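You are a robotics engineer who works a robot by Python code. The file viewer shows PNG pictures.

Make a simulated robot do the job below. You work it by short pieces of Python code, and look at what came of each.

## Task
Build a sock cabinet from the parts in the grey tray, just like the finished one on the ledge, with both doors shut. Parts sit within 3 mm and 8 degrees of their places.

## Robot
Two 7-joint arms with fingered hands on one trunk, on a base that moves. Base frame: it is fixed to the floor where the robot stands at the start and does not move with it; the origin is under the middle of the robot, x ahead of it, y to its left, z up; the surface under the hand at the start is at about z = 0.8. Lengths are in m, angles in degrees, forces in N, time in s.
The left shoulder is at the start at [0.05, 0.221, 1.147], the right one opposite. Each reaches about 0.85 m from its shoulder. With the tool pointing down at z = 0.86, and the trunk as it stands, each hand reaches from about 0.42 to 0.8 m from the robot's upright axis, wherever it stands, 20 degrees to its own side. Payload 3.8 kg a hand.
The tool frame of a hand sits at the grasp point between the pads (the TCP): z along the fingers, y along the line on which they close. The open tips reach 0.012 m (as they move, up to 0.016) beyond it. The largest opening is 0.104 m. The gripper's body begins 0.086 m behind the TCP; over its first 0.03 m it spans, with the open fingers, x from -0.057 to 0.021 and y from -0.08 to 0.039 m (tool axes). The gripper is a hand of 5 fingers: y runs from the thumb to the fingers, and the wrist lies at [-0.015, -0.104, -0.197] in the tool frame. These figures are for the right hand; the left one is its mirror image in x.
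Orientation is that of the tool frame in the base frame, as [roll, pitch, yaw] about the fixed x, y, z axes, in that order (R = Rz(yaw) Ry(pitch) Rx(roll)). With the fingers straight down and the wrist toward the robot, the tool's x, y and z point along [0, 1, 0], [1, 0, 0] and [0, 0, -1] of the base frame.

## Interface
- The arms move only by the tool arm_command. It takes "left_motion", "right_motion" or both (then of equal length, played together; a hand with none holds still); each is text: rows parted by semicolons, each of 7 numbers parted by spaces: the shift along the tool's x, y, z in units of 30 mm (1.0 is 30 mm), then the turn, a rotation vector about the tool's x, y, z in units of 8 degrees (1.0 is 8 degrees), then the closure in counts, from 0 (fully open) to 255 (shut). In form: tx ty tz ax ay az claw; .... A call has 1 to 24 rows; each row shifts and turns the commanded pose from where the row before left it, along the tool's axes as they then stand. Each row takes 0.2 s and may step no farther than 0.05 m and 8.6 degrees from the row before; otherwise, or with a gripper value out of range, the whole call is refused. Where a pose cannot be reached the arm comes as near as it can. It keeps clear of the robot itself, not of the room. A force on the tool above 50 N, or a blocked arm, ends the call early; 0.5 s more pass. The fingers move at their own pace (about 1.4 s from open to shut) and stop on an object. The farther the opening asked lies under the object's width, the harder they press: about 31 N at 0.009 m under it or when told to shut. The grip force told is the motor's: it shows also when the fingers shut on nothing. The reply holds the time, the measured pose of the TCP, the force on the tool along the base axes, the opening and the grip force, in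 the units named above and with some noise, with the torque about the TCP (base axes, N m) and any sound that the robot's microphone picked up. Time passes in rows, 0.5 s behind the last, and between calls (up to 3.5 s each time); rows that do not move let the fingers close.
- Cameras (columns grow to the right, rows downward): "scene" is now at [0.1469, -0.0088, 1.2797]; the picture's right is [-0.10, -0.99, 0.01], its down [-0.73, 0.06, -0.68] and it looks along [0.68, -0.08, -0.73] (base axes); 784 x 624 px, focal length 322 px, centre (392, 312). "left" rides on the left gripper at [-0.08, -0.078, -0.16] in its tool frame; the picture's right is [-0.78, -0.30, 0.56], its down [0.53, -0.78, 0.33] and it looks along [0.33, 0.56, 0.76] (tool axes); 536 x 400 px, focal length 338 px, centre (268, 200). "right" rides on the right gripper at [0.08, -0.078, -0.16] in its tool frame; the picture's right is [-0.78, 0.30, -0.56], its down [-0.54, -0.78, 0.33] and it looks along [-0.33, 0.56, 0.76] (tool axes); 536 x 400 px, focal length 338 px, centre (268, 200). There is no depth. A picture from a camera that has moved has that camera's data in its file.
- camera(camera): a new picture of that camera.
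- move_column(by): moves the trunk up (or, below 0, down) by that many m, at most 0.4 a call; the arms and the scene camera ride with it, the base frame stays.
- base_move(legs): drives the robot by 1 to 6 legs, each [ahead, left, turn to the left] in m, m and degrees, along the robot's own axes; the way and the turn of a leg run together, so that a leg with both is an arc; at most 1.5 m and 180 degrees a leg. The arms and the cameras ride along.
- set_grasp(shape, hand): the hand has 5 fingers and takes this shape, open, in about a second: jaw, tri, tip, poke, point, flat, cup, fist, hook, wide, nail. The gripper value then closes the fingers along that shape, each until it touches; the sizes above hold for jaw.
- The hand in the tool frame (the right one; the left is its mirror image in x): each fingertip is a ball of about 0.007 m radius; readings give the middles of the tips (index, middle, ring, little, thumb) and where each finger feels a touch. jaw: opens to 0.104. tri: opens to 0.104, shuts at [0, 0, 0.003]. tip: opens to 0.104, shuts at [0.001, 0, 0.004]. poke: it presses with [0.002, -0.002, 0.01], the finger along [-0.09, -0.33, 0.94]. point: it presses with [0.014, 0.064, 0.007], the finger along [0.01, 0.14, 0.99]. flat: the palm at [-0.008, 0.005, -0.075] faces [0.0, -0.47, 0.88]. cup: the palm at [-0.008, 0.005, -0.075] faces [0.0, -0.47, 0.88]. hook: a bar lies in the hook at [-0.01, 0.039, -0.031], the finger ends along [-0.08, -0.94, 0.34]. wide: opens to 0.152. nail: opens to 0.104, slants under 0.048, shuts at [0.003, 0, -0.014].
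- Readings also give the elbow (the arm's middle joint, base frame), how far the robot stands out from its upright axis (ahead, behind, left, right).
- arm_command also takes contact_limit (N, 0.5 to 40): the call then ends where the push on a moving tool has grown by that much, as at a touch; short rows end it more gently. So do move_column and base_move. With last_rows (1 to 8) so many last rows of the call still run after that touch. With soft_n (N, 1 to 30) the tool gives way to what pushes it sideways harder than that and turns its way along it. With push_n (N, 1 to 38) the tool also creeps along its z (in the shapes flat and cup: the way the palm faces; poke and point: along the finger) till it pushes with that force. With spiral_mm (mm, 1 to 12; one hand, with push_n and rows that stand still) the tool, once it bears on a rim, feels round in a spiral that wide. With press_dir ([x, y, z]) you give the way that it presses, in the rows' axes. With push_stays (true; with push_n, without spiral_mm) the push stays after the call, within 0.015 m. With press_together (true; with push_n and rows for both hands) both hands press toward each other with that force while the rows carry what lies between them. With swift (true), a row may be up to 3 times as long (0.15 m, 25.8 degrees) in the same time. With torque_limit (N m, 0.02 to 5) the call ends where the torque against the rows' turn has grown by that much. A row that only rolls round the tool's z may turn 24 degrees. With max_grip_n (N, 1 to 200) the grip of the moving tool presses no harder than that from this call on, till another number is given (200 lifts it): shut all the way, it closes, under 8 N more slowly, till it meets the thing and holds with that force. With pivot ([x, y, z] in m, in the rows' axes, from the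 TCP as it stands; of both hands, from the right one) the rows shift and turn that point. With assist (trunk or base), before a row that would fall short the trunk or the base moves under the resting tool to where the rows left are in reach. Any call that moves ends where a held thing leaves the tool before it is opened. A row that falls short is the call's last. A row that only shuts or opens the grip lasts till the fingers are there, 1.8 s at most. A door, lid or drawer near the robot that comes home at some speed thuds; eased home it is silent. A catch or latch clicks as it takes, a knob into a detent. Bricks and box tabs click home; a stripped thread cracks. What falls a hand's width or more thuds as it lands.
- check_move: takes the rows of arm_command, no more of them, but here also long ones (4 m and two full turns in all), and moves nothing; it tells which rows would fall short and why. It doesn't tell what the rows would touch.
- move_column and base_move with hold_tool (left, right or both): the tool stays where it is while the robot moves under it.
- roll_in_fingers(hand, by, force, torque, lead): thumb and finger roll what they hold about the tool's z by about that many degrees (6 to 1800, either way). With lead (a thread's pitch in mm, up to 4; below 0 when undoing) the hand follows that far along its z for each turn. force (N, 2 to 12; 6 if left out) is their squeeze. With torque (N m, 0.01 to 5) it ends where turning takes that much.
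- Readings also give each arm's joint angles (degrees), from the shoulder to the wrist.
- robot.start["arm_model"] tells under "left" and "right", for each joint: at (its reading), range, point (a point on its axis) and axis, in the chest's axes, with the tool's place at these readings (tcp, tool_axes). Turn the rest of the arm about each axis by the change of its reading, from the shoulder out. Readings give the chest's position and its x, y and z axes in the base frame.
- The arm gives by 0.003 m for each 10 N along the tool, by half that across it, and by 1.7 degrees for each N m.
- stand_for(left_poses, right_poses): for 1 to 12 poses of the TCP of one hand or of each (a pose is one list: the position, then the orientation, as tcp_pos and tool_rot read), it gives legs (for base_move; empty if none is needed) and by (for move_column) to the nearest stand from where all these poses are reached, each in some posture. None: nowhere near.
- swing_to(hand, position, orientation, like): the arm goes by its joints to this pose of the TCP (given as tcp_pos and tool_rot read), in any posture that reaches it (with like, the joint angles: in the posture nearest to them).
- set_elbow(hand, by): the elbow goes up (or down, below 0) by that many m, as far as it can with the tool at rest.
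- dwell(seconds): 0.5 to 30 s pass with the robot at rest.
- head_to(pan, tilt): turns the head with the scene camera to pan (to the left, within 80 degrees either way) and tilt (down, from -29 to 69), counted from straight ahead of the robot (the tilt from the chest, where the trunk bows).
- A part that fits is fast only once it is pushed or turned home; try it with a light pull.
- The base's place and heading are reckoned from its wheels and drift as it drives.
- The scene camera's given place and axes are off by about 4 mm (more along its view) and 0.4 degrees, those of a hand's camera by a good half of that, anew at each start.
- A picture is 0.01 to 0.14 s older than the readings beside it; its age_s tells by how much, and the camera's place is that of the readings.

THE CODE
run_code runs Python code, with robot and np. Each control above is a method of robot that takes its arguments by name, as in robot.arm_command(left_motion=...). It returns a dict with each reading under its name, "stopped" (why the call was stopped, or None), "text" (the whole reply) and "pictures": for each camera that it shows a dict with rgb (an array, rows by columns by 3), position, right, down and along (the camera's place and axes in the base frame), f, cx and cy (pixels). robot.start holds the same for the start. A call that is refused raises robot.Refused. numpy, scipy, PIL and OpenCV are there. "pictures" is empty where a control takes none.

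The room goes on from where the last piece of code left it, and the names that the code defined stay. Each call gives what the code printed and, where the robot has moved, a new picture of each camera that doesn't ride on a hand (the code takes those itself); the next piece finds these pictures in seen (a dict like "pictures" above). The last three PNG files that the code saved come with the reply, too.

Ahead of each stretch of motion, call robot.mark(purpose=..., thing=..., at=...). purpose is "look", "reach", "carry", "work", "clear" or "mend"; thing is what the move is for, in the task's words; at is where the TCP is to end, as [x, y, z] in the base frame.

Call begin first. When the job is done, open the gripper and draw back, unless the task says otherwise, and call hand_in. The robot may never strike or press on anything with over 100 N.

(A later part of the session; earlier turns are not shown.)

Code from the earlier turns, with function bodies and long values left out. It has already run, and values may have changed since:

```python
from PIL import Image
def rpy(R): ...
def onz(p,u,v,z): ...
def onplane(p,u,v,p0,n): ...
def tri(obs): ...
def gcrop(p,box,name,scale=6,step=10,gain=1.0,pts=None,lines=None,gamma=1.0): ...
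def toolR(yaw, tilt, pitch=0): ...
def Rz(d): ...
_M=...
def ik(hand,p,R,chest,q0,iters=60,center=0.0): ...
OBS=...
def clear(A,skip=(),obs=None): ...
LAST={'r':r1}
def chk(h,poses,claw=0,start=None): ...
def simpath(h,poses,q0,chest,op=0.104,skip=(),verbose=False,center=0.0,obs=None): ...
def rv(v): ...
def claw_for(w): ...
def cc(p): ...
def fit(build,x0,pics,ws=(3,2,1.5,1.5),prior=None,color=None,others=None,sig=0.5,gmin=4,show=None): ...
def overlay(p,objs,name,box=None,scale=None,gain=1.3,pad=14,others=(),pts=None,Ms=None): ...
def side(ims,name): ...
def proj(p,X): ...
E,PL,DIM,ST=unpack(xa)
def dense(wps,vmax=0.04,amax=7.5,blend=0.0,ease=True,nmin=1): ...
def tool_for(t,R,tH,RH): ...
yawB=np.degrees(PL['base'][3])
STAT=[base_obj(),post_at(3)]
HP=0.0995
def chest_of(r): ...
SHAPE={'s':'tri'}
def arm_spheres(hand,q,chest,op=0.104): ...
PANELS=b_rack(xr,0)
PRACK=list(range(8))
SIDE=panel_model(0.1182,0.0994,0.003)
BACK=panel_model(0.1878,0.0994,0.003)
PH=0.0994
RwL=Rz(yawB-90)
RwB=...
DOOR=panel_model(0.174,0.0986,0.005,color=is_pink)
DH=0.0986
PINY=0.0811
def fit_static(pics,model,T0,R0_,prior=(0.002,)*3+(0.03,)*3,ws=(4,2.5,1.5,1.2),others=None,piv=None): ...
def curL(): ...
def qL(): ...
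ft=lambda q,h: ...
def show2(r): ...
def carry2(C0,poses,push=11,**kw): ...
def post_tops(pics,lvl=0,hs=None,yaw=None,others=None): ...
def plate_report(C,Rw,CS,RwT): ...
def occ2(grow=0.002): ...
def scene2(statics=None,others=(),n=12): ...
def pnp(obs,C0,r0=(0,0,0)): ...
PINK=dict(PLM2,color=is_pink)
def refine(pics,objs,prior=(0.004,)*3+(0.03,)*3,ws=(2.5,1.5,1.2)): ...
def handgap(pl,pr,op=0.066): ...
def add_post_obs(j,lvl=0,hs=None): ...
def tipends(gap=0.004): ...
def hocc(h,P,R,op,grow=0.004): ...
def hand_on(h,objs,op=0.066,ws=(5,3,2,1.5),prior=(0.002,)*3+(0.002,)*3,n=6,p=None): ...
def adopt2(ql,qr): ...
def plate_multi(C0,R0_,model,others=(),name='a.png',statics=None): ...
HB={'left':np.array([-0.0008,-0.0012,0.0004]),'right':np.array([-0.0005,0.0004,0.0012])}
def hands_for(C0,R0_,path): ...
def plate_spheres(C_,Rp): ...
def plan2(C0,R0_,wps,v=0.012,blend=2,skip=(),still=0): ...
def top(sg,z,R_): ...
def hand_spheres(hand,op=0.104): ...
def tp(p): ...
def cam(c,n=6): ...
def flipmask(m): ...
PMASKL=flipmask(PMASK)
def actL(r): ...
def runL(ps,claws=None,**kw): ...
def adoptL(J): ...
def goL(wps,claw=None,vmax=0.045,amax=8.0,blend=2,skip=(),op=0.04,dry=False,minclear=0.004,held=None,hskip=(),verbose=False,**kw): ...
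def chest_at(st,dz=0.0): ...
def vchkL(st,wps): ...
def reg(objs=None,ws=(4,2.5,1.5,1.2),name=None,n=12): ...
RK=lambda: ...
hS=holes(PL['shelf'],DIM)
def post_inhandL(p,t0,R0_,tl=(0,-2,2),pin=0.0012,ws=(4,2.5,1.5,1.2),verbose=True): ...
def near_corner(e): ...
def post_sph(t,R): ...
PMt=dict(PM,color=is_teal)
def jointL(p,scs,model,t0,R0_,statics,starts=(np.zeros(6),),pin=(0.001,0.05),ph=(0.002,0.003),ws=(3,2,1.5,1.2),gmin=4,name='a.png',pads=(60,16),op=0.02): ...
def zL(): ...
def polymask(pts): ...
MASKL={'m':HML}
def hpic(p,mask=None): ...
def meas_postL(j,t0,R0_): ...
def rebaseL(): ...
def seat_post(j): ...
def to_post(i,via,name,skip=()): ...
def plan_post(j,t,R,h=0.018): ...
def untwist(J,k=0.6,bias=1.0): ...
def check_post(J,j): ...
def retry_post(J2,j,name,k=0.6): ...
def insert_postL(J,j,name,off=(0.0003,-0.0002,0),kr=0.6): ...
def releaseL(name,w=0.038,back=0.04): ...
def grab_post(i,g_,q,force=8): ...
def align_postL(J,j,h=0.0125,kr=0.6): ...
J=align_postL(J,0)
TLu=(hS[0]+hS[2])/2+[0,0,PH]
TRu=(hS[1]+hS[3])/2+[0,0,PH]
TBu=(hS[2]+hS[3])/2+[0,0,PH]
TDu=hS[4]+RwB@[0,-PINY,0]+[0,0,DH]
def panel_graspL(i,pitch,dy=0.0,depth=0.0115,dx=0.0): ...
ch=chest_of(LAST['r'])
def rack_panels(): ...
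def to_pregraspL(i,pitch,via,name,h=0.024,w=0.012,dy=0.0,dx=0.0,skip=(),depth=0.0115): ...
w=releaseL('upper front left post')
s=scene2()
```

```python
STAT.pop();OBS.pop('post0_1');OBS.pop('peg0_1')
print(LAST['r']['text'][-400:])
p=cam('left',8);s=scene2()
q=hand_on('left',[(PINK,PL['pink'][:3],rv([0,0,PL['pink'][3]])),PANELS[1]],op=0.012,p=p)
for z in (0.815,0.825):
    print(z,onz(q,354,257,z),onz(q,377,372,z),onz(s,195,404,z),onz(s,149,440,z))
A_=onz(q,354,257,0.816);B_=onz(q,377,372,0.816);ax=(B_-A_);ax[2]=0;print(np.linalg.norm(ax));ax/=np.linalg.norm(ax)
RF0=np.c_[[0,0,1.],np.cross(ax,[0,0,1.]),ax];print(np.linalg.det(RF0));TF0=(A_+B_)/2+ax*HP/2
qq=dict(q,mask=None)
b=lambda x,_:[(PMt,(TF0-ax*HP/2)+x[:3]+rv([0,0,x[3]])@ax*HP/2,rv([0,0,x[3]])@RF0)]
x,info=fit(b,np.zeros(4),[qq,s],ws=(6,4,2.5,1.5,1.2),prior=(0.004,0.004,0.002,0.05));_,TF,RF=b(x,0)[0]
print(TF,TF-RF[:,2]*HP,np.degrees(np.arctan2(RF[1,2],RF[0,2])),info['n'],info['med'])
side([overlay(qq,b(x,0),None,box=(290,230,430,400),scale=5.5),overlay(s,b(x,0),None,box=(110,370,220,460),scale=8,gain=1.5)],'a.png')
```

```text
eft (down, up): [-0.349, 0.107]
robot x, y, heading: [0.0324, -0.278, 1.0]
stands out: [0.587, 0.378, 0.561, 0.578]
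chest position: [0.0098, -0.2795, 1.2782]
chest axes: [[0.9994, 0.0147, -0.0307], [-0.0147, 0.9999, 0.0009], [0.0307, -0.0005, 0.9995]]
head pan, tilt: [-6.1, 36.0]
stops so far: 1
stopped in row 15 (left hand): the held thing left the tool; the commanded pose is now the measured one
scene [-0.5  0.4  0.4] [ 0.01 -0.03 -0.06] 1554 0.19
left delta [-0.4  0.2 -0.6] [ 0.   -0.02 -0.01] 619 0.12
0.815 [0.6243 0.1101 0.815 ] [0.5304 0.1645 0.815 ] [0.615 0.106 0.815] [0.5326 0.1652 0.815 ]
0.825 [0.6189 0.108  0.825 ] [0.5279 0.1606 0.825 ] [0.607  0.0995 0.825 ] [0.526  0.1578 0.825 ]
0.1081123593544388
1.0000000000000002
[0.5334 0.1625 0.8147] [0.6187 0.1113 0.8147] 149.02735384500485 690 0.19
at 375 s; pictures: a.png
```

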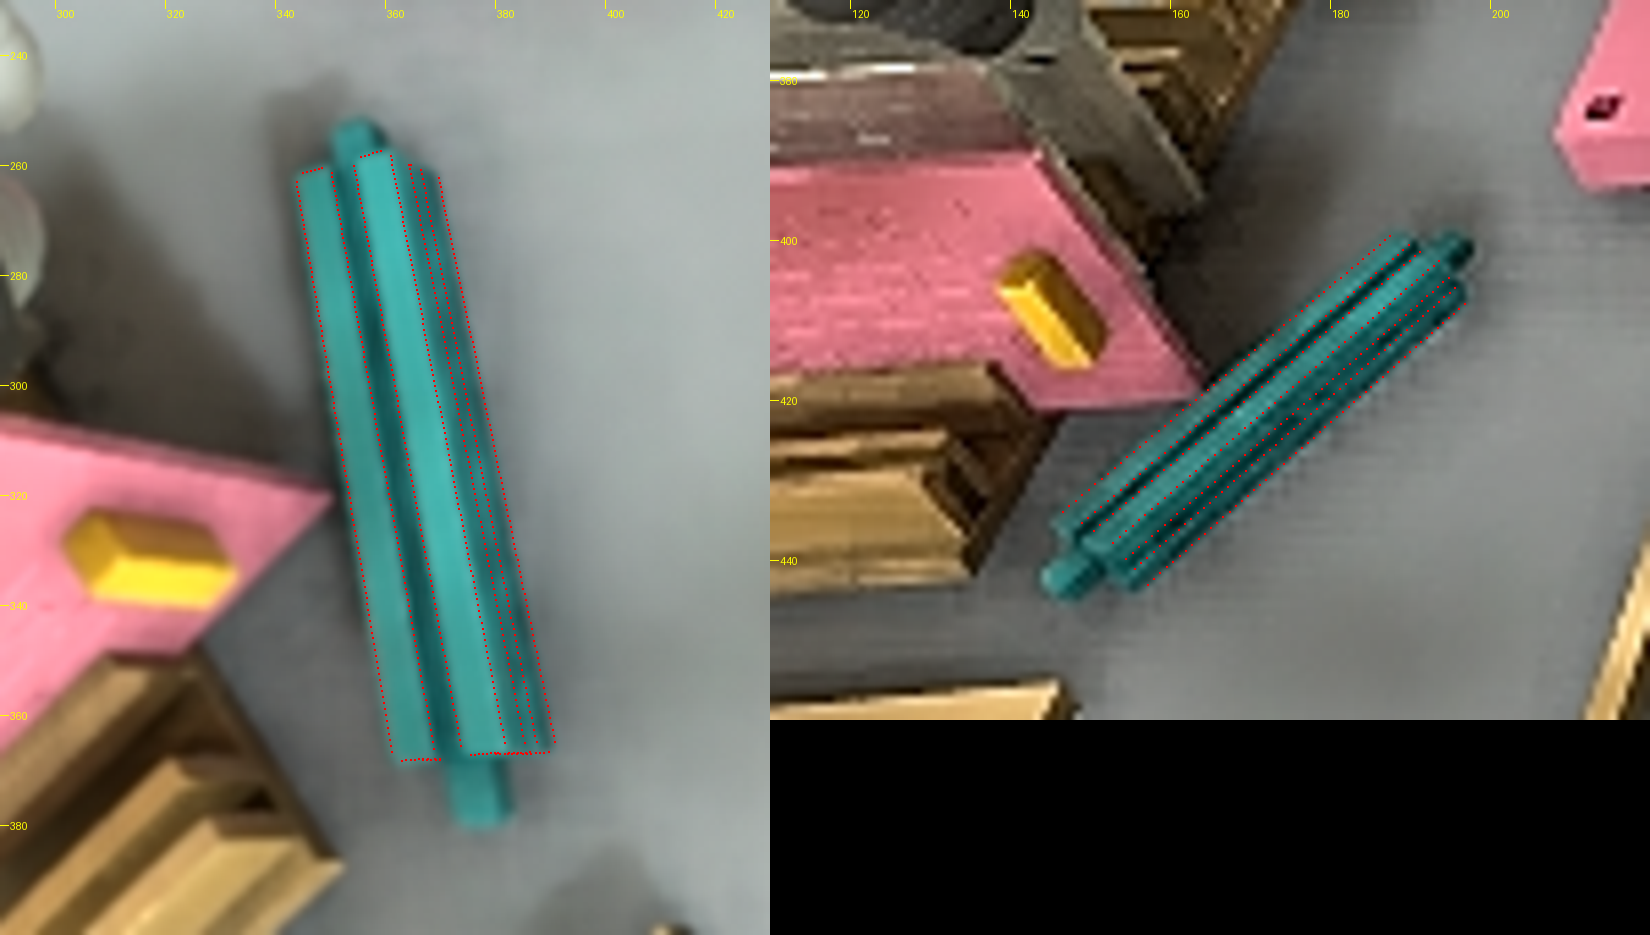

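```python
import inspect
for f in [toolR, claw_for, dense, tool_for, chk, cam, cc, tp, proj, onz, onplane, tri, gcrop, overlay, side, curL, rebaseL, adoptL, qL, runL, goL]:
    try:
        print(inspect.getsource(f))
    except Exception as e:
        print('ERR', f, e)
```

```text
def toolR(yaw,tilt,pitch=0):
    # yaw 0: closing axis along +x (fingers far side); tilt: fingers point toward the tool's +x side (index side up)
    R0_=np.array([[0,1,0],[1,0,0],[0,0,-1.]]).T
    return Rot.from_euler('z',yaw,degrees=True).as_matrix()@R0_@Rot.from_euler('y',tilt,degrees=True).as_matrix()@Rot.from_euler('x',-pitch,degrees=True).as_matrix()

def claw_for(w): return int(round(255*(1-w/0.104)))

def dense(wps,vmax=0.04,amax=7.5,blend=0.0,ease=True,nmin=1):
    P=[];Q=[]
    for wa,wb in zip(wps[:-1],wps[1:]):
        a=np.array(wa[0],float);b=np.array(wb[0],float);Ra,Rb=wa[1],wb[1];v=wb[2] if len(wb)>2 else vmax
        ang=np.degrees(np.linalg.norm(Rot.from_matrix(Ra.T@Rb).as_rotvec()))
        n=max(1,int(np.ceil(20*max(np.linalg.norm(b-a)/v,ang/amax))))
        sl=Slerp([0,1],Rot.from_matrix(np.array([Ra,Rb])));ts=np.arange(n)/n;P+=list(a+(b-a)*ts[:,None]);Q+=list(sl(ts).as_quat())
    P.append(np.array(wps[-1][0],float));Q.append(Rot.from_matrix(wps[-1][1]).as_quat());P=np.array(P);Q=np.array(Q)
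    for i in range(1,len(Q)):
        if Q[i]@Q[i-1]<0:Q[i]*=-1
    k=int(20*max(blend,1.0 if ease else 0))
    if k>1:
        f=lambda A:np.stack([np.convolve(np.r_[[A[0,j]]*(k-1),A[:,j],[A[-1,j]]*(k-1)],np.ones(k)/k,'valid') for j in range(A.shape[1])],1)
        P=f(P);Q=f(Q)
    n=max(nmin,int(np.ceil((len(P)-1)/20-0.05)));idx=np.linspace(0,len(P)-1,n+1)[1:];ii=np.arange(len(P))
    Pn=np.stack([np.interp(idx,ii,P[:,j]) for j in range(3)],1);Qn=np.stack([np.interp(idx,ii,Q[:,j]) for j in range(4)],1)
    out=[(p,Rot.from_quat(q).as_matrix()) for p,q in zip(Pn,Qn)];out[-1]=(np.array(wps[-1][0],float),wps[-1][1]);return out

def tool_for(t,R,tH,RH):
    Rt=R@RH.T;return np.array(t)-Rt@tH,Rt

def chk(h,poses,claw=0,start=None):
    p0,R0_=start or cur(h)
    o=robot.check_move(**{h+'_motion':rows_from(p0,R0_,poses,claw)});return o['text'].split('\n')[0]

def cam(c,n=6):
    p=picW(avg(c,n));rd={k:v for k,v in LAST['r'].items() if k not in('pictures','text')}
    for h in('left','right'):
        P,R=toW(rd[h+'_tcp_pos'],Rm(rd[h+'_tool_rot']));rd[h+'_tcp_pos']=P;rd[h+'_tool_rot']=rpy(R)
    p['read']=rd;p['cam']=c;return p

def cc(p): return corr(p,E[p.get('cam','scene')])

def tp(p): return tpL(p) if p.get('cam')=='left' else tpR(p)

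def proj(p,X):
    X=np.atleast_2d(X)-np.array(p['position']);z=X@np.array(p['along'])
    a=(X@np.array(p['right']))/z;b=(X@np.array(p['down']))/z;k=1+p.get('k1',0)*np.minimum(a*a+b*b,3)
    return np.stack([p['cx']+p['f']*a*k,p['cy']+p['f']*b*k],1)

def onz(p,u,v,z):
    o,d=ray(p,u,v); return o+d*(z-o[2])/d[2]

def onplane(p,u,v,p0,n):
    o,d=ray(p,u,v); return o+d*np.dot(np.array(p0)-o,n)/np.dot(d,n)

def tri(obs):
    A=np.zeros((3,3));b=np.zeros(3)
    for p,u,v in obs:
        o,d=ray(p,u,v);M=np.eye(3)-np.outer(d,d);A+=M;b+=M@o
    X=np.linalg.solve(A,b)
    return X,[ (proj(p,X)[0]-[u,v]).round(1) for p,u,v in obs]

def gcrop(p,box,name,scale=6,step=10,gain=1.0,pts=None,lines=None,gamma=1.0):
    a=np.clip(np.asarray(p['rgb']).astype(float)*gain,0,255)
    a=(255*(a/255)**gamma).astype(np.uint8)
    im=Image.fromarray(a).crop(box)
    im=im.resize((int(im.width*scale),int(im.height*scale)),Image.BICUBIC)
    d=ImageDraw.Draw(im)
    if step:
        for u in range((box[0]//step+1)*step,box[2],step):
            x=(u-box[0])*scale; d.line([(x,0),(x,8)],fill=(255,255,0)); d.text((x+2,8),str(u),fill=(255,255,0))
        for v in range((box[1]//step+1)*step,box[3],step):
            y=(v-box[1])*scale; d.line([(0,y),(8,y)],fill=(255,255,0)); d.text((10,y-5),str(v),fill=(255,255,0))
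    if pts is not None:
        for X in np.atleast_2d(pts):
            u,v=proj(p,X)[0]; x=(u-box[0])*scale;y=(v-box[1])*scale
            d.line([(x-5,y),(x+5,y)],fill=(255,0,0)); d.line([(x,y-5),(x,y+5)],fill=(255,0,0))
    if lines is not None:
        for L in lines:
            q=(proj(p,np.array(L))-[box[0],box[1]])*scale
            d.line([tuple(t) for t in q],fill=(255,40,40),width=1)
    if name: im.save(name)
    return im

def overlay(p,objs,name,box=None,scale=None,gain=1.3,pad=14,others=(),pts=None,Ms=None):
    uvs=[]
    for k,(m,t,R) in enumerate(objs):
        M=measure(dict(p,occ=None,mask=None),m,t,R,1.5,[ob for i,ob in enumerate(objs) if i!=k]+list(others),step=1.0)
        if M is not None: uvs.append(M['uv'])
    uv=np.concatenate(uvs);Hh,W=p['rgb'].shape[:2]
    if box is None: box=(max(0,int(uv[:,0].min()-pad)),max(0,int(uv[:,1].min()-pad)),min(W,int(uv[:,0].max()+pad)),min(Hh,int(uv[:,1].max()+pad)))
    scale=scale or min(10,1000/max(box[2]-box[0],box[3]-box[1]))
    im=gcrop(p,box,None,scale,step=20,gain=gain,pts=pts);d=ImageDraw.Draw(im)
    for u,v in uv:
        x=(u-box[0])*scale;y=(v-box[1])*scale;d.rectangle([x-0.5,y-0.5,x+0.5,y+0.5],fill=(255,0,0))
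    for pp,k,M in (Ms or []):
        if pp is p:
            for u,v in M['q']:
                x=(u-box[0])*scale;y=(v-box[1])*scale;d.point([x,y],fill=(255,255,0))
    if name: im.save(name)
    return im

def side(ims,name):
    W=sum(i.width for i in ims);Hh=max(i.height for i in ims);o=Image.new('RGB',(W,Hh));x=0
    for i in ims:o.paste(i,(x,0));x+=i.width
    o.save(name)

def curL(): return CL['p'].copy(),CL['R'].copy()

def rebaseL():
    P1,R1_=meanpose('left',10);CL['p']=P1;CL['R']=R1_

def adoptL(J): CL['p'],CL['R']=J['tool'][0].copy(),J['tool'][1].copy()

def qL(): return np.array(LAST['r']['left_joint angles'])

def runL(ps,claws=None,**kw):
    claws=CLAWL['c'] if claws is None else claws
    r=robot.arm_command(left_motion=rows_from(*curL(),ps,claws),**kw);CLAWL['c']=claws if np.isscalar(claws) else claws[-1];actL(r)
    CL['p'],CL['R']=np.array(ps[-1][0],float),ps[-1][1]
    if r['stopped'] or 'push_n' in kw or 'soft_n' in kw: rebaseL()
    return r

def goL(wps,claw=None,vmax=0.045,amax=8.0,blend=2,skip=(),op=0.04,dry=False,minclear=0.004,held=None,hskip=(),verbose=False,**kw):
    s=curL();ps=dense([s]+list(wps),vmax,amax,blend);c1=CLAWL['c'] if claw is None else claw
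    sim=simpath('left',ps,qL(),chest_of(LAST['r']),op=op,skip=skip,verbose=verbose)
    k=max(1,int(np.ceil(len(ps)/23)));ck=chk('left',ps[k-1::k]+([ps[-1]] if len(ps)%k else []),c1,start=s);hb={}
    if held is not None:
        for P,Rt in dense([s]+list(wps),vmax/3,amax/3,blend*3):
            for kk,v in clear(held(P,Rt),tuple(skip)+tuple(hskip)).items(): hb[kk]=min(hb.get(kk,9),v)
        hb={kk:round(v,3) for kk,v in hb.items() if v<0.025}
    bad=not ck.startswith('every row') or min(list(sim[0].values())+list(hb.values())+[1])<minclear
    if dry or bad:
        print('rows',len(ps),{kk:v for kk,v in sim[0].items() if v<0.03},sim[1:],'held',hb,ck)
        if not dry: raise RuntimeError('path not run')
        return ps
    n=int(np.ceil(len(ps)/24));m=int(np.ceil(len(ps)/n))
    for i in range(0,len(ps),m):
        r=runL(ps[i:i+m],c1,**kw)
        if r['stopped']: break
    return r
at 375 s; pictures: none, as the robot has not moved
```

```python
ps_=cam('scene');pl_=cam('left')
Image.fromarray(np.asarray(ps_['rgb']).astype(np.uint8)).resize((1176,936)).save('s.png')
Image.fromarray(np.asarray(pl_['rgb']).astype(np.uint8)).resize((1072,800)).save('l.png')
print({k:v for k,v in LAST['r'].items() if k not in('pictures','text')})
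print(list(OBS.keys())); print(list(STAT.keys()))
```

```text
{'stopped': 'stopped in row 15 (left hand): the held thing left the tool; the commanded pose is now the measured one', 'time_s': 374.8, 'left_tcp_pos': [0.5631, 0.1129, 0.9879], 'left_tool_rot': [175.9, -5.9, 75.1], 'left_ft_force': [0.1, 0.1, -0.7], 'left_ft_torque': [0.01, 0.03, 0.01], 'left_grip_width': 0.0117, 'left_grip_force': 8.3, 'left_shape': 'tri', 'left_fingertips': [[-0.0077, 0.0088, 0.0028], [0.0086, 0.0091, 0.0021], [0.026, -0.0072, -0.0579], [0.0357, -0.0077, -0.0642], [-0.001, -0.0061, 0.0009]], 'left_joint angles': [56.4, 75.2, -64.9, 96.7, 69.2, -41.4, 8.1], 'left_elbow': [0.1351, 0.2205, 1.2299], 'right_tcp_pos': [0.4771, -0.7064, 0.9895], 'right_tool_rot': [179.9, -4.0, 68.1], 'right_ft_force': [-0.5, -0.2, 0.2], 'right_ft_torque': [0.0, 0.0, -0.01], 'right_grip_width': 0.0664, 'right_grip_force': 0.0, 'right_shape': 'tip', 'right_fingertips': [[-0.0001, 0.0403, 0.0041], [-0.0089, -0.0042, -0.0464], [-0.0253, -0.0075, -0.0557], [-0.0364, -0.0082, -0.0609], [0.0004, -0.0412, 0.0028]], 'right_joint angles': [88.1, 94.0, -102.2, 115.5, -127.6, 49.5, -118.6], 'right_elbow': [0.0665, -0.7905, 1.2683], "left joints allow a turn about the tool's z of": [110.0, -190.0], 'trunk travel left (down, up)': [-0.349, 0.107], 'robot x, y, heading': [0.0324, -0.278, 1.0], 'stands out': [0.587, 0.378, 0.561, 0.578], 'chest position': [0.0098, -0.2795, 1.2782], 'chest axes': [[0.9994, 0.0147, -0.0307], [-0.0147, 0.9999, 0.0009], [0.0307, -0.0005, 0.9995]], 'head pan, tilt': [-6.1, 36.0], 'stops so far': 1, 'stopped in row 15 (left hand)': 'the held thing left the tool; the commanded pose is now the measured one'}
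['table', 'wallL', 'wallB', 'ledge', 'poster', 'rack', 'caps', 'cab', 'post3_0', 'post2_0', 'post1_0', 'post0_0', 'sideL0', 'sideR0', 'back0', 'door0', 'peg0_0', 'peg1_0', 'peg2_0', 'peg3_0', 'shelf', 'plates', 'runners', 'post3_1', 'peg3_1', 'post2_1', 'peg2_1', 'post1_1', 'peg1_1']
Traceback (most recent call last):
  File "code193", line 5, in <module>
    print(list(OBS.keys())); print(list(STAT.keys()))
                                        ^^^^^^^^^
AttributeError: 'list' object has no attribute 'keys'
at 375 s; pictures: s.png, l.png
```

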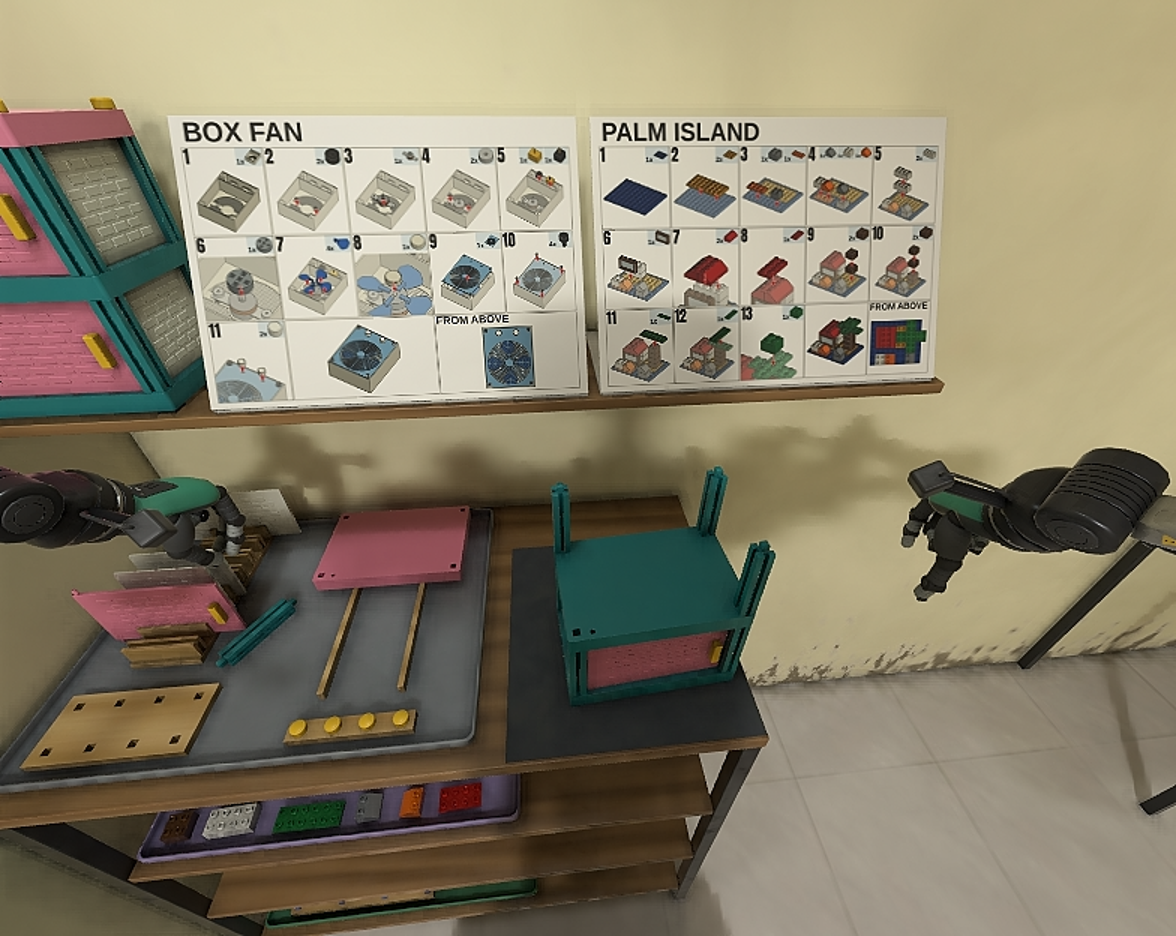

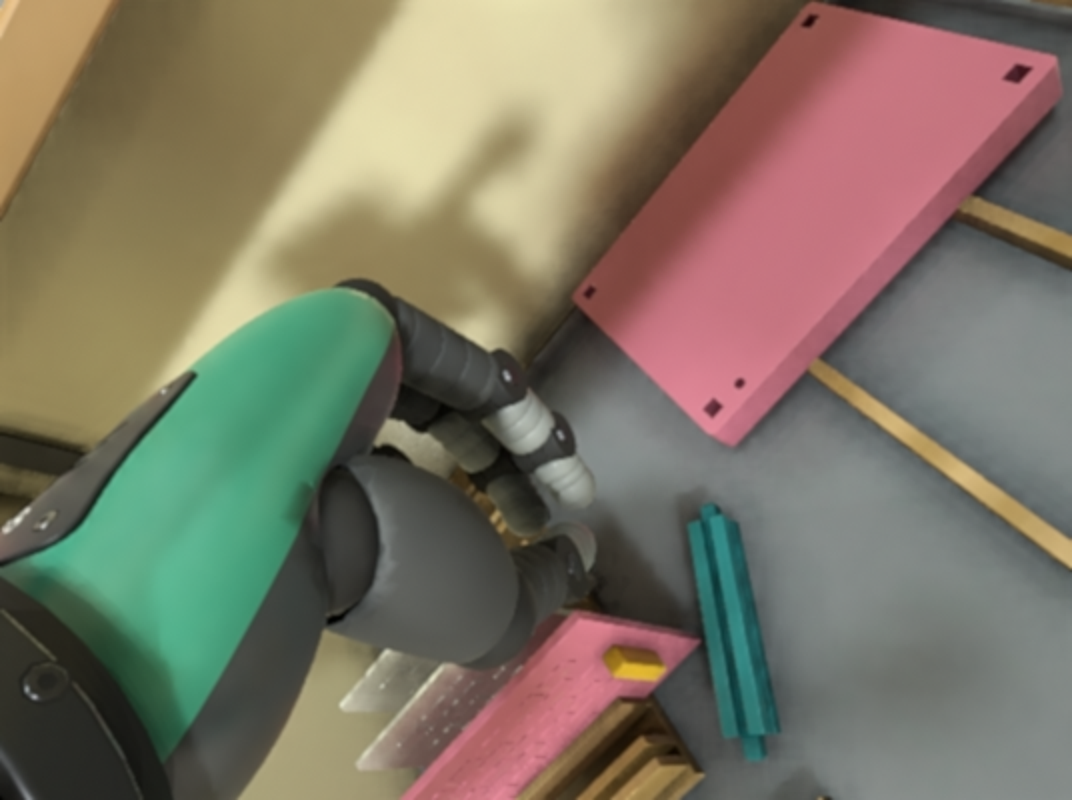

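```python
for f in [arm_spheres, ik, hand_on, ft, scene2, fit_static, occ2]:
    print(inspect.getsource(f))
print(SHAPE, HB)
print([ (i,np.round(PANELS[i][1],4), np.round(rpy(PANELS[i][2]),1)) for i in PRACK])
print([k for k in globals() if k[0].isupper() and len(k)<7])
```

```text
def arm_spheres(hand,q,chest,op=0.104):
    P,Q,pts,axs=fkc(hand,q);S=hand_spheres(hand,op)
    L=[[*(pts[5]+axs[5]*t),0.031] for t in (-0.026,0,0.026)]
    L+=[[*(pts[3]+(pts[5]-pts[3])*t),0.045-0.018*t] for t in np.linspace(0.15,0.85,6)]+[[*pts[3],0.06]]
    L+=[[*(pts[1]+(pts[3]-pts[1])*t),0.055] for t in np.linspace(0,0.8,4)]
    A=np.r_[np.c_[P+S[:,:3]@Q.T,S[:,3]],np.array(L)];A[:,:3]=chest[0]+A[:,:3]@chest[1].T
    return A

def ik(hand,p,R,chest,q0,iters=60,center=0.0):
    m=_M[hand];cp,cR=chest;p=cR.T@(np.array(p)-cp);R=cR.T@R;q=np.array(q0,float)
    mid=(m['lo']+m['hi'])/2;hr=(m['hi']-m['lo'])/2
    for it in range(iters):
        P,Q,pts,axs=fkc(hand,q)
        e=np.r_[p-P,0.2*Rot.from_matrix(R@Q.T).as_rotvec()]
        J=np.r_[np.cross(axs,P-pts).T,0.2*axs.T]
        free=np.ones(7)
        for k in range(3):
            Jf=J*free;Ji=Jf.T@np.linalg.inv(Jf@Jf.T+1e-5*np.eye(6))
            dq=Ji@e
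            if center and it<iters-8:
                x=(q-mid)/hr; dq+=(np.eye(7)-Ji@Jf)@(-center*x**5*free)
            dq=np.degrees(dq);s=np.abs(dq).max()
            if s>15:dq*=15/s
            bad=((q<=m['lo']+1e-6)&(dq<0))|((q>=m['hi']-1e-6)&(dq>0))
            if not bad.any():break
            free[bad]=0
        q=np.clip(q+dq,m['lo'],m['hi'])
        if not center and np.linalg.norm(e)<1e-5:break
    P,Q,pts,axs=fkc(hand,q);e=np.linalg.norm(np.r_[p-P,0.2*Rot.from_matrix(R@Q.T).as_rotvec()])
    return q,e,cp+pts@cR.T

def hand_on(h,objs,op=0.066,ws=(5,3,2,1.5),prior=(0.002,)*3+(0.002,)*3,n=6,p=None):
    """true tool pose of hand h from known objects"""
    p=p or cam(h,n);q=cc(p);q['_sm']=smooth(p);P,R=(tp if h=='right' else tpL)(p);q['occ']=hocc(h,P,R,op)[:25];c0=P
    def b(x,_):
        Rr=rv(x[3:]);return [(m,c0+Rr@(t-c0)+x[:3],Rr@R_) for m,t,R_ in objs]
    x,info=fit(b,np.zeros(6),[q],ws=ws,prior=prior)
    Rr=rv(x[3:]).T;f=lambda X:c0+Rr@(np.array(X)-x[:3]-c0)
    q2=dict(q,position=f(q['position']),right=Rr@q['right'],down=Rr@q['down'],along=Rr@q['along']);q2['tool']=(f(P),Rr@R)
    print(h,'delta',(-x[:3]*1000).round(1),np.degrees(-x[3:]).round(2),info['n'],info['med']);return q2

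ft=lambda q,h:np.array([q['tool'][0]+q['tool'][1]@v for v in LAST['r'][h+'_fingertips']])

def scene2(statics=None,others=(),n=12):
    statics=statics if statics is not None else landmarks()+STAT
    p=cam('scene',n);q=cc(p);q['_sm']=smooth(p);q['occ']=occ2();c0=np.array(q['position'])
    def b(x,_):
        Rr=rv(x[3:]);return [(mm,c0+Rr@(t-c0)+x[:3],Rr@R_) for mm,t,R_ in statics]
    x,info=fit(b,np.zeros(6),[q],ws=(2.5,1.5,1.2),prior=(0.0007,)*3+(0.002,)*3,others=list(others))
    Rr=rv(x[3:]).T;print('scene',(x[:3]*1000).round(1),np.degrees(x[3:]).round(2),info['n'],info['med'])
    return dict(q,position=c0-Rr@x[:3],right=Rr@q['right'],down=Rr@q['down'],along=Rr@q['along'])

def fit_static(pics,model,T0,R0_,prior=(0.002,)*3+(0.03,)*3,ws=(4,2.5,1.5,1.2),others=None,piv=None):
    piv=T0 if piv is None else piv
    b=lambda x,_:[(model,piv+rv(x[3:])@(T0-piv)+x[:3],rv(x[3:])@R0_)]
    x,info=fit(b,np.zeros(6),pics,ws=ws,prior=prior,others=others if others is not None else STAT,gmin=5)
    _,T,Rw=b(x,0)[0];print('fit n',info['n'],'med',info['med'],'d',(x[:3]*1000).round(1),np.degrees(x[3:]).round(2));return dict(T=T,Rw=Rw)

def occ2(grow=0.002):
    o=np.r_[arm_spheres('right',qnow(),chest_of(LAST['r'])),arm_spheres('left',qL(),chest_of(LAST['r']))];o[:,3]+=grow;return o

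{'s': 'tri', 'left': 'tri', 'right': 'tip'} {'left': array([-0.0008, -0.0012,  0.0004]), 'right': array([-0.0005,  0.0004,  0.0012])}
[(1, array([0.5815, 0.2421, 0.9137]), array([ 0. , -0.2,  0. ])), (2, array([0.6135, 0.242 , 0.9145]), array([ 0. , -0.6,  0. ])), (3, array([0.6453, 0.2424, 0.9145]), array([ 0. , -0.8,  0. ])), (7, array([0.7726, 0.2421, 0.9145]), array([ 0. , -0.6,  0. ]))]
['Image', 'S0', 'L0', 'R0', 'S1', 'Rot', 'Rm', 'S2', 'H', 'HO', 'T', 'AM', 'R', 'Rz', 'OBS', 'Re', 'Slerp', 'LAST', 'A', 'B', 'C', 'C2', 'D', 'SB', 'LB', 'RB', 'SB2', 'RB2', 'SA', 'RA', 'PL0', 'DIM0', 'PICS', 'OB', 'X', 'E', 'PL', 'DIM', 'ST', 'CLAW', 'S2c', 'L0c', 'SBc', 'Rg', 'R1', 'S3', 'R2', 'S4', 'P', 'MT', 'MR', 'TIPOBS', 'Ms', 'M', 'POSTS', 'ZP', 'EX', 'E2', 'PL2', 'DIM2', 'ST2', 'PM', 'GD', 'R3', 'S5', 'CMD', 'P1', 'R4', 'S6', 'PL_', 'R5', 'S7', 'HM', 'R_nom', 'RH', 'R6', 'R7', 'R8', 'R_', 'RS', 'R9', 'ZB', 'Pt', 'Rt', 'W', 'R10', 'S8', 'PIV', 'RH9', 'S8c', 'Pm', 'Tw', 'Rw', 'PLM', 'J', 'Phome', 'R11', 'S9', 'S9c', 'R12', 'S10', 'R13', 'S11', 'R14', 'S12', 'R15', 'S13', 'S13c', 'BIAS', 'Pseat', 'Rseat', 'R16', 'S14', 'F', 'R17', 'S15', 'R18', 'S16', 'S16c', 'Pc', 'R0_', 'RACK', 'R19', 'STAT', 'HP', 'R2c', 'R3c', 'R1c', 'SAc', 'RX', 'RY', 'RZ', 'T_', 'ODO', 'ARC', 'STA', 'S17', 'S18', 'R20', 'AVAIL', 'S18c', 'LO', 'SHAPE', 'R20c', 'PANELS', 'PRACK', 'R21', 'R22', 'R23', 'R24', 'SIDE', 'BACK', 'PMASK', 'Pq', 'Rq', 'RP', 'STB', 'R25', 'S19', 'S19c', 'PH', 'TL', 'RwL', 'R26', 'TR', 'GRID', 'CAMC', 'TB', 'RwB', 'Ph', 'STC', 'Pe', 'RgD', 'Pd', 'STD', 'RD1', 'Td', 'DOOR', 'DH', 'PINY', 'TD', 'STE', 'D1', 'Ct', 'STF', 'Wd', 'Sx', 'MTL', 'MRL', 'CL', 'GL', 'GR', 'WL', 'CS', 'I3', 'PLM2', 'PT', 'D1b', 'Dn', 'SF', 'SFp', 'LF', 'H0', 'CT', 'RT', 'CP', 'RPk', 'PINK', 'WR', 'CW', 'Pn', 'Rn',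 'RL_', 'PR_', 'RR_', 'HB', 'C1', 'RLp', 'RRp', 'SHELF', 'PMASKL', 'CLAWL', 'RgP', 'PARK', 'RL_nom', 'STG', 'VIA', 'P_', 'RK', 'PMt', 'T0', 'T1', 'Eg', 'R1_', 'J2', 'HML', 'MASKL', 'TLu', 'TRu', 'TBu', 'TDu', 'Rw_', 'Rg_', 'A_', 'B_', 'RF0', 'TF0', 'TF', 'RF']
at 375 s; pictures: none, as the robot has not moved
```

```python
print(TF,RF,TF0,RF0)
print(hand_spheres('left',0.035).round(3))
print(_M['left']['lo'],_M['left']['hi'])
```

```text
[0.5334 0.1625 0.8147] [[ 0.      0.5146 -0.8574]
 [ 0.      0.8574  0.5146]
 [ 1.      0.      0.    ]] [0.5339 0.162  0.816 ] [[ 0.      0.5014 -0.8652]
 [ 0.      0.8652  0.5014]
 [ 1.     -0.      0.    ]]
[[-0.009  0.024  0.004  0.008]
 [-0.009  0.034 -0.012  0.008]
 [-0.01   0.043 -0.028  0.009]
 [-0.01   0.037 -0.051  0.011]
 [-0.01   0.03  -0.075  0.012]
 [ 0.009  0.024  0.004  0.008]
 [ 0.009  0.034 -0.012  0.008]
 [ 0.01   0.043 -0.028  0.009]
 [ 0.01   0.037 -0.051  0.011]
 [ 0.01   0.03  -0.075  0.012]
 [ 0.024 -0.006 -0.058  0.008]
 [ 0.026  0.006 -0.046  0.008]
 [ 0.028  0.018 -0.033  0.009]
 [ 0.029  0.024 -0.054  0.011]
 [ 0.031  0.03  -0.075  0.012]
 [ 0.039 -0.006 -0.058  0.008]
 [ 0.041  0.006 -0.05   0.008]
 [ 0.043  0.018 -0.041  0.009]
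 [ 0.045  0.024 -0.058  0.011]
 [ 0.047  0.03  -0.075  0.012]
 [-0.    -0.024  0.003  0.008]
 [-0.    -0.03  -0.019  0.01 ]
 [-0.    -0.036 -0.041  0.013]
 [-0.    -0.042 -0.063  0.016]
 [-0.    -0.048 -0.085  0.018]
 [ 0.034  0.004 -0.1    0.022]
 [ 0.034 -0.025 -0.118  0.022]
 [ 0.034 -0.05  -0.135  0.022]
 [ 0.002  0.004 -0.1    0.022]
 [ 0.002 -0.025 -0.118  0.022]
 [ 0.002 -0.05  -0.135  0.022]
 [ 0.015 -0.071 -0.153  0.033]
 [-0.084 -0.086 -0.172  0.016]
 [-0.04  -0.085 -0.17   0.012]
 [-0.093 -0.078 -0.163  0.005]
 [-0.098 -0.087 -0.176  0.005]
 [-0.083 -0.091 -0.157  0.005]
 [-0.089 -0.101 -0.17   0.005]
 [-0.078 -0.072 -0.173  0.005]
 [-0.084 -0.081 -0.186  0.005]
 [-0.069 -0.086 -0.167  0.005]
 [-0.074 -0.095 -0.18   0.005]]
[ -66.  -23. -147.    2. -164. -115. -172.] [170. 147. 147. 144. 164. 115. 172.]
at 375 s; pictures: none, as the robot has not moved
```

```python
sS=scene2(); 
qLc=hand_on('left',rack_panels()[:1]+[(PINK,np.array(PL['pink'][:3]),Rz(PL['pink'][3]))],op=0.012,ws=(5,3,2,1.5),p=pl_)
print(DOOR['boxes'],SIDE['boxes'],BACK['boxes'],PL['pink'])
a=overlay(sS,rack_panels()+[(PMt,TF,RF)],None,box=(40,340,220,470),scale=6,gain=1.4)
b=overlay(qLc,rack_panels()+[(PMt,TF,RF)],None,box=(200,230,420,400),scale=4.6,gain=1.2)
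a.save('a.png');b.save('b.png')
```

```text
scene [-0.5  0.4  0.4] [ 0.02 -0.03 -0.06] 1553 0.2
left delta [-0.4  0.2 -0.6] [-0.01 -0.02 -0.  ] 618 0.13
[([0, 0, -0.0493], [0.0025, 0.087, 0.0493])] [([0, 0, -0.0497], [0.0015, 0.0591, 0.0497])] [([0, 0, -0.0497], [0.0015, 0.0939, 0.0497])] [ 0.7103 -0.0334  0.8433 -0.0005]
at 375 s; pictures: a.png, b.png
```

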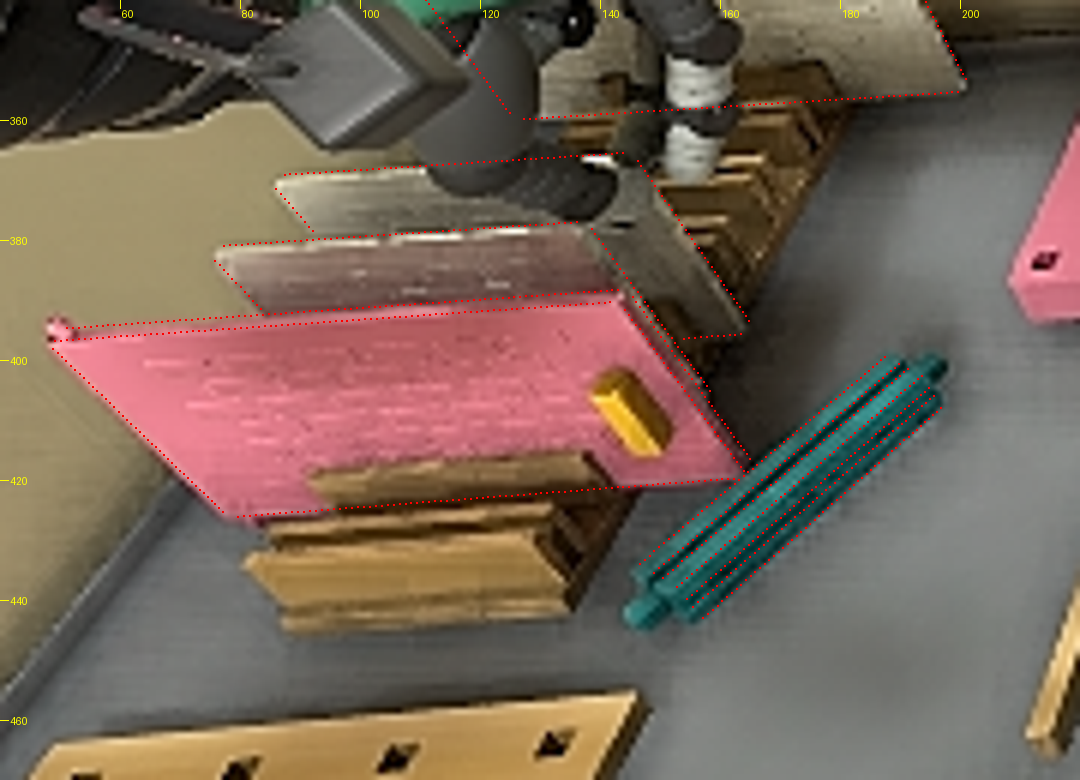

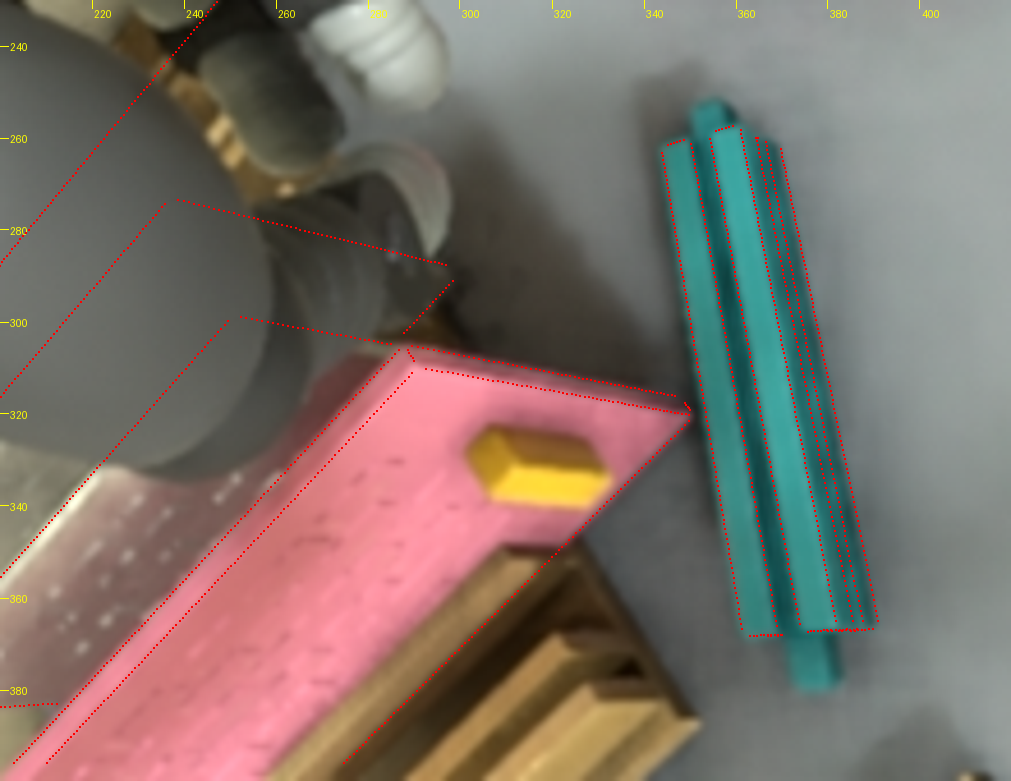

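```python
s2=lambda u,v:(40+u/6,340+v/6); l2=lambda u,v:(200+u/4.6,230+v/4.6)
for nm,a,b in [('handle top front right',(601,404),(510,467)),('handle bot front right',(655,452),(612,477)),('rack base corner',(568,612),(699,726)),('rack bar top',(530,532),(592,681))]:
    print(nm,tri([(sS,*s2(*a)),(qLc,*l2(*b))]))
O2=dict(OBS);O2.pop('rack')
O2['door2']=([0.579,0.155,0.815],[0.584,0.329,0.914]);O2['handle']=([0.568,0.164,0.848],[0.58,0.178,0.881])
O2['side2']=([0.612,0.183,0.815],[0.615,0.301,0.9145]);O2['side3']=([0.6438,0.183,0.815],[0.6468,0.301,0.9145]);O2['back2']=([0.771,0.148,0.815],[0.774,0.336,0.9145])
O2['wood']=([0.533,0.2,0.8],[0.79,0.285,0.838]);O2['table']=([0.363,-0.54,0],[0.82,0.34,0.805])
u_=-RF[:,2];n_=RF[:,1];yawF=np.degrees(np.arctan2(n_[1],n_[0]));print(yawF)
res=[]
for al in np.arange(0.010,0.092,0.01):
  for tl in (-30,-25,-20,-15,-10,0,10,15,20,25,30):
    for pt in (0,5,10):
        Rg=toolR(yawF,tl,pt);g=TF+u_*al-0.0035*Rg[:,2];S=hand_spheres('left',0.030);A=np.c_[g+S[:,:3]@Rg.T,S[:,3]]
        c=clear(A,(),O2);tb=c.pop('table');k=min(c,key=c.get);res.append((round(c[k],4),k,round(al,3),tl,pt,round(tb,4)))
for r in sorted(res,reverse=True):
    if r[0]>0.002 and abs(r[3])<=20: print(r)
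```

```text
handle top front right (array([0.5709, 0.1713, 0.875 ]), [array([ 1.5, -0.9]), array([-0.2,  3.3])])
handle bot front right (array([0.5671, 0.1645, 0.8507]), [array([ 0.6, -0.4]), array([-0.1,  1.3])])
rack base corner (array([0.5368, 0.1986, 0.806 ]), [array([ 0.3, -0.1]), array([-0.1,  0.5])])
rack bar top (array([0.5451, 0.1967, 0.842 ]), [array([ 1.1, -0.4]), array([-0.5,  2.1])])
59.02735384500484
(0.0118, 'door2', np.float64(0.09), 20, 10, -0.0014)
(0.0099, 'door2', np.float64(0.09), 20, 5, 0.0004)
(0.0086, 'door2', np.float64(0.09), 20, 0, -0.0013)
(0.0062, 'door2', np.float64(0.09), 15, 10, -0.0015)
(0.0046, 'door2', np.float64(0.09), 15, 5, 0.0003)
(0.0038, 'door2', np.float64(0.09), 15, 0, -0.0006)
(0.0031, 'door2', np.float64(0.08), 20, 10, -0.0014)
at 375 s; pictures: none, as the robot has not moved
```

```python
OBS.pop('rack',None)
for k in('door2','handle','side2','side3','back2','wood'): OBS[k]=O2[k]
OBS['wood']=([0.536,0.196,0.8],[0.79,0.288,0.843])
rebaseL()
al=0.083;TILT=22
RgF=toolR(yawF,TILT,3);gF=TF+u_*al+[0,0,0.001]-0.0028*RgF[:,2]
S=hand_spheres('left',0.030);A=np.c_[gF+S[:,:3]@RgF.T,S[:,3]];print({k:round(v,4) for k,v in clear(A).items() if v<0.03})
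# post frame with its top at the far end
RF2=np.c_[np.array([0,0,-1.]),n_,u_];print(np.linalg.det(RF2));TF2=TF+u_*HP
if np.linalg.det(RF2)<0: RF2[:,0]*=-1
tF=RgF.T@(TF2-gF);RFh=RgF.T@RF2;print(tF,RFh)
for k in range(4):
    Rw=Rz(yawB+90*k);Ph,Rt=tool_for(hS[0]+[0,0,HP],Rw,tF,RFh);print(k,Ph,Rt[:,2].round(2),Rt[:,1].round(2))
s=curL()
w1=[(gF+[0,0,0.11]-0.025*n_,toolR(35,12,3)),(gF+[0,0,0.035]-0.004*n_,RgF,0.03),(gF,RgF,0.01)]
ps=dense([s]+w1,0.045,8,2);print(len(ps),simpath('left',ps,qL(),chest_of(LAST['r']),op=0.03,verbose=True));print(chk('left',ps,180,start=s))
```

```text
{'table': 0.0018, 'plates': 0.0229, 'door2': 0.0042, 'handle': 0.0138, 'side2': 0.0223, 'side3': 0.0253}
1.0000000000000002
[-0.0157  0.0003 -0.0024] [[-0.3746  0.     -0.9272]
 [-0.0485  0.9986  0.0196]
 [ 0.9259  0.0523 -0.3741]]
0 [ 0.4376 -0.3099  1.0346] [ 0.92  0.12 -0.37] [-0.12  0.99  0.02]
1 [ 0.4416 -0.3131  1.0346] [-0.12  0.92 -0.37] [-0.99 -0.12  0.02]
2 [ 0.4448 -0.3091  1.0346] [-0.92 -0.12 -0.37] [ 0.12 -0.99  0.02]
3 [ 0.4408 -0.3059  1.0346] [ 0.12 -0.92 -0.37] [0.99 0.12 0.02]
[0.564 0.107 0.987] [ 57.  74. -65.  97.  66. -42.  12.] 0.0 [0.135 0.216 1.228] {}
[0.567 0.106 0.98 ] [ 56.  73. -65.  97.  58. -45.  22.] 0.0 [0.141 0.213 1.223] {}
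[0.571 0.105 0.971] [ 56.  70. -66.  97.  49. -50.  34.] 0.0 [0.151 0.208 1.215] {}
[0.576 0.103 0.962] [ 56.  67. -66.  96.  42. -55.  44.] 0.0 [0.163 0.2   1.206] {}
[0.58  0.102 0.953] [ 56.  63. -66.  94.  37. -62.  52.] 0.0 [0.177 0.19  1.196] {}
[0.585 0.1   0.944] [ 56.  59. -67.  92.  33. -68.  58.] 0.0 [0.191 0.178 1.186] {}
[0.589 0.099 0.935] [ 57.  54. -67.  88.  30. -73.  64.] 0.0 [0.207 0.164 1.177] {'door2': 0.039}
[0.593 0.1   0.922] [ 57.  49. -68.  82.  27. -78.  69.] 0.0 [0.223 0.146 1.167] {'door2': 0.033}
[0.596 0.104 0.902] [ 58.  43. -69.  73.  25. -82.  72.] 0.0 [0.241 0.122 1.158] {'door2': 0.029}
[0.599 0.109 0.88 ] [ 59.  36. -70.  62.  24. -84.  74.] 0.0 [0.26  0.092 1.15 ] {'ledge': 0.031, 'door2': 0.016, 'handle': 0.034, 'side2': 0.035, 'side3': 0.037}
[0.602 0.114 0.86 ] [ 60.  28. -71.  48.  23. -84.  75.] 0.0 [0.278 0.058 1.145] {'ledge': 0.038, 'door2': 0.006, 'handle': 0.03, 'side2': 0.029, 'side3': 0.032}
[0.604 0.116 0.846] [ 61.  23. -71.  38.  23. -81.  75.] 0.0 [0.288 0.033 1.143] {'table': 0.03, 'plates': 0.034, 'door2': 0.005, 'handle': 0.023, 'side2': 0.026, 'side3': 0.029}
[0.604 0.117 0.837] [ 61.  21. -71.  34.  23. -79.  75.] 0.0 [0.291 0.022 1.141] {'table': 0.02, 'plates': 0.03, 'door2': 0.005, 'handle': 0.017, 'side2': 0.025, 'side3': 0.027}
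[0.605 0.118 0.827] [ 61.  19. -71.  29.  22. -77.  75.] 0.0 [0.293 0.011 1.14 ] {'table': 0.011, 'plates': 0.027, 'door2': 0.005, 'handle': 0.014, 'side2': 0.023, 'side3': 0.026, 'wood': 0.038}
[0.605 0.119 0.821] [ 61.  17. -71.  25.  22. -74.  74.] 0.0 [ 0.296 -0.     1.14 ] {'table': 0.004, 'plates': 0.024, 'door2': 0.004, 'handle': 0.014, 'side2': 0.023, 'side3': 0.026, 'wood': 0.035}
[0.605 0.119 0.818] [ 61.  16. -71.  23.  22. -73.  74.] 0.0 [ 0.297 -0.005  1.14 ] {'table': 0.002, 'plates': 0.023, 'door2': 0.004, 'handle': 0.014, 'side2': 0.022, 'side3': 0.025, 'wood': 0.035}
16 ({'table': 0.002, 'ledge': 0.031, 'plates': 0.023, 'runners': 0.046, 'door2': 0.004, 'handle': 0.014, 'side2': 0.022, 'side3': 0.025, 'wood': 0.035}, 'err', np.float64(0.0), 'margin', 21, array([ 61.,  16., -71.,  23.,  22., -73.,  74.]))
every row is in reach
at 375 s; pictures: scene
```

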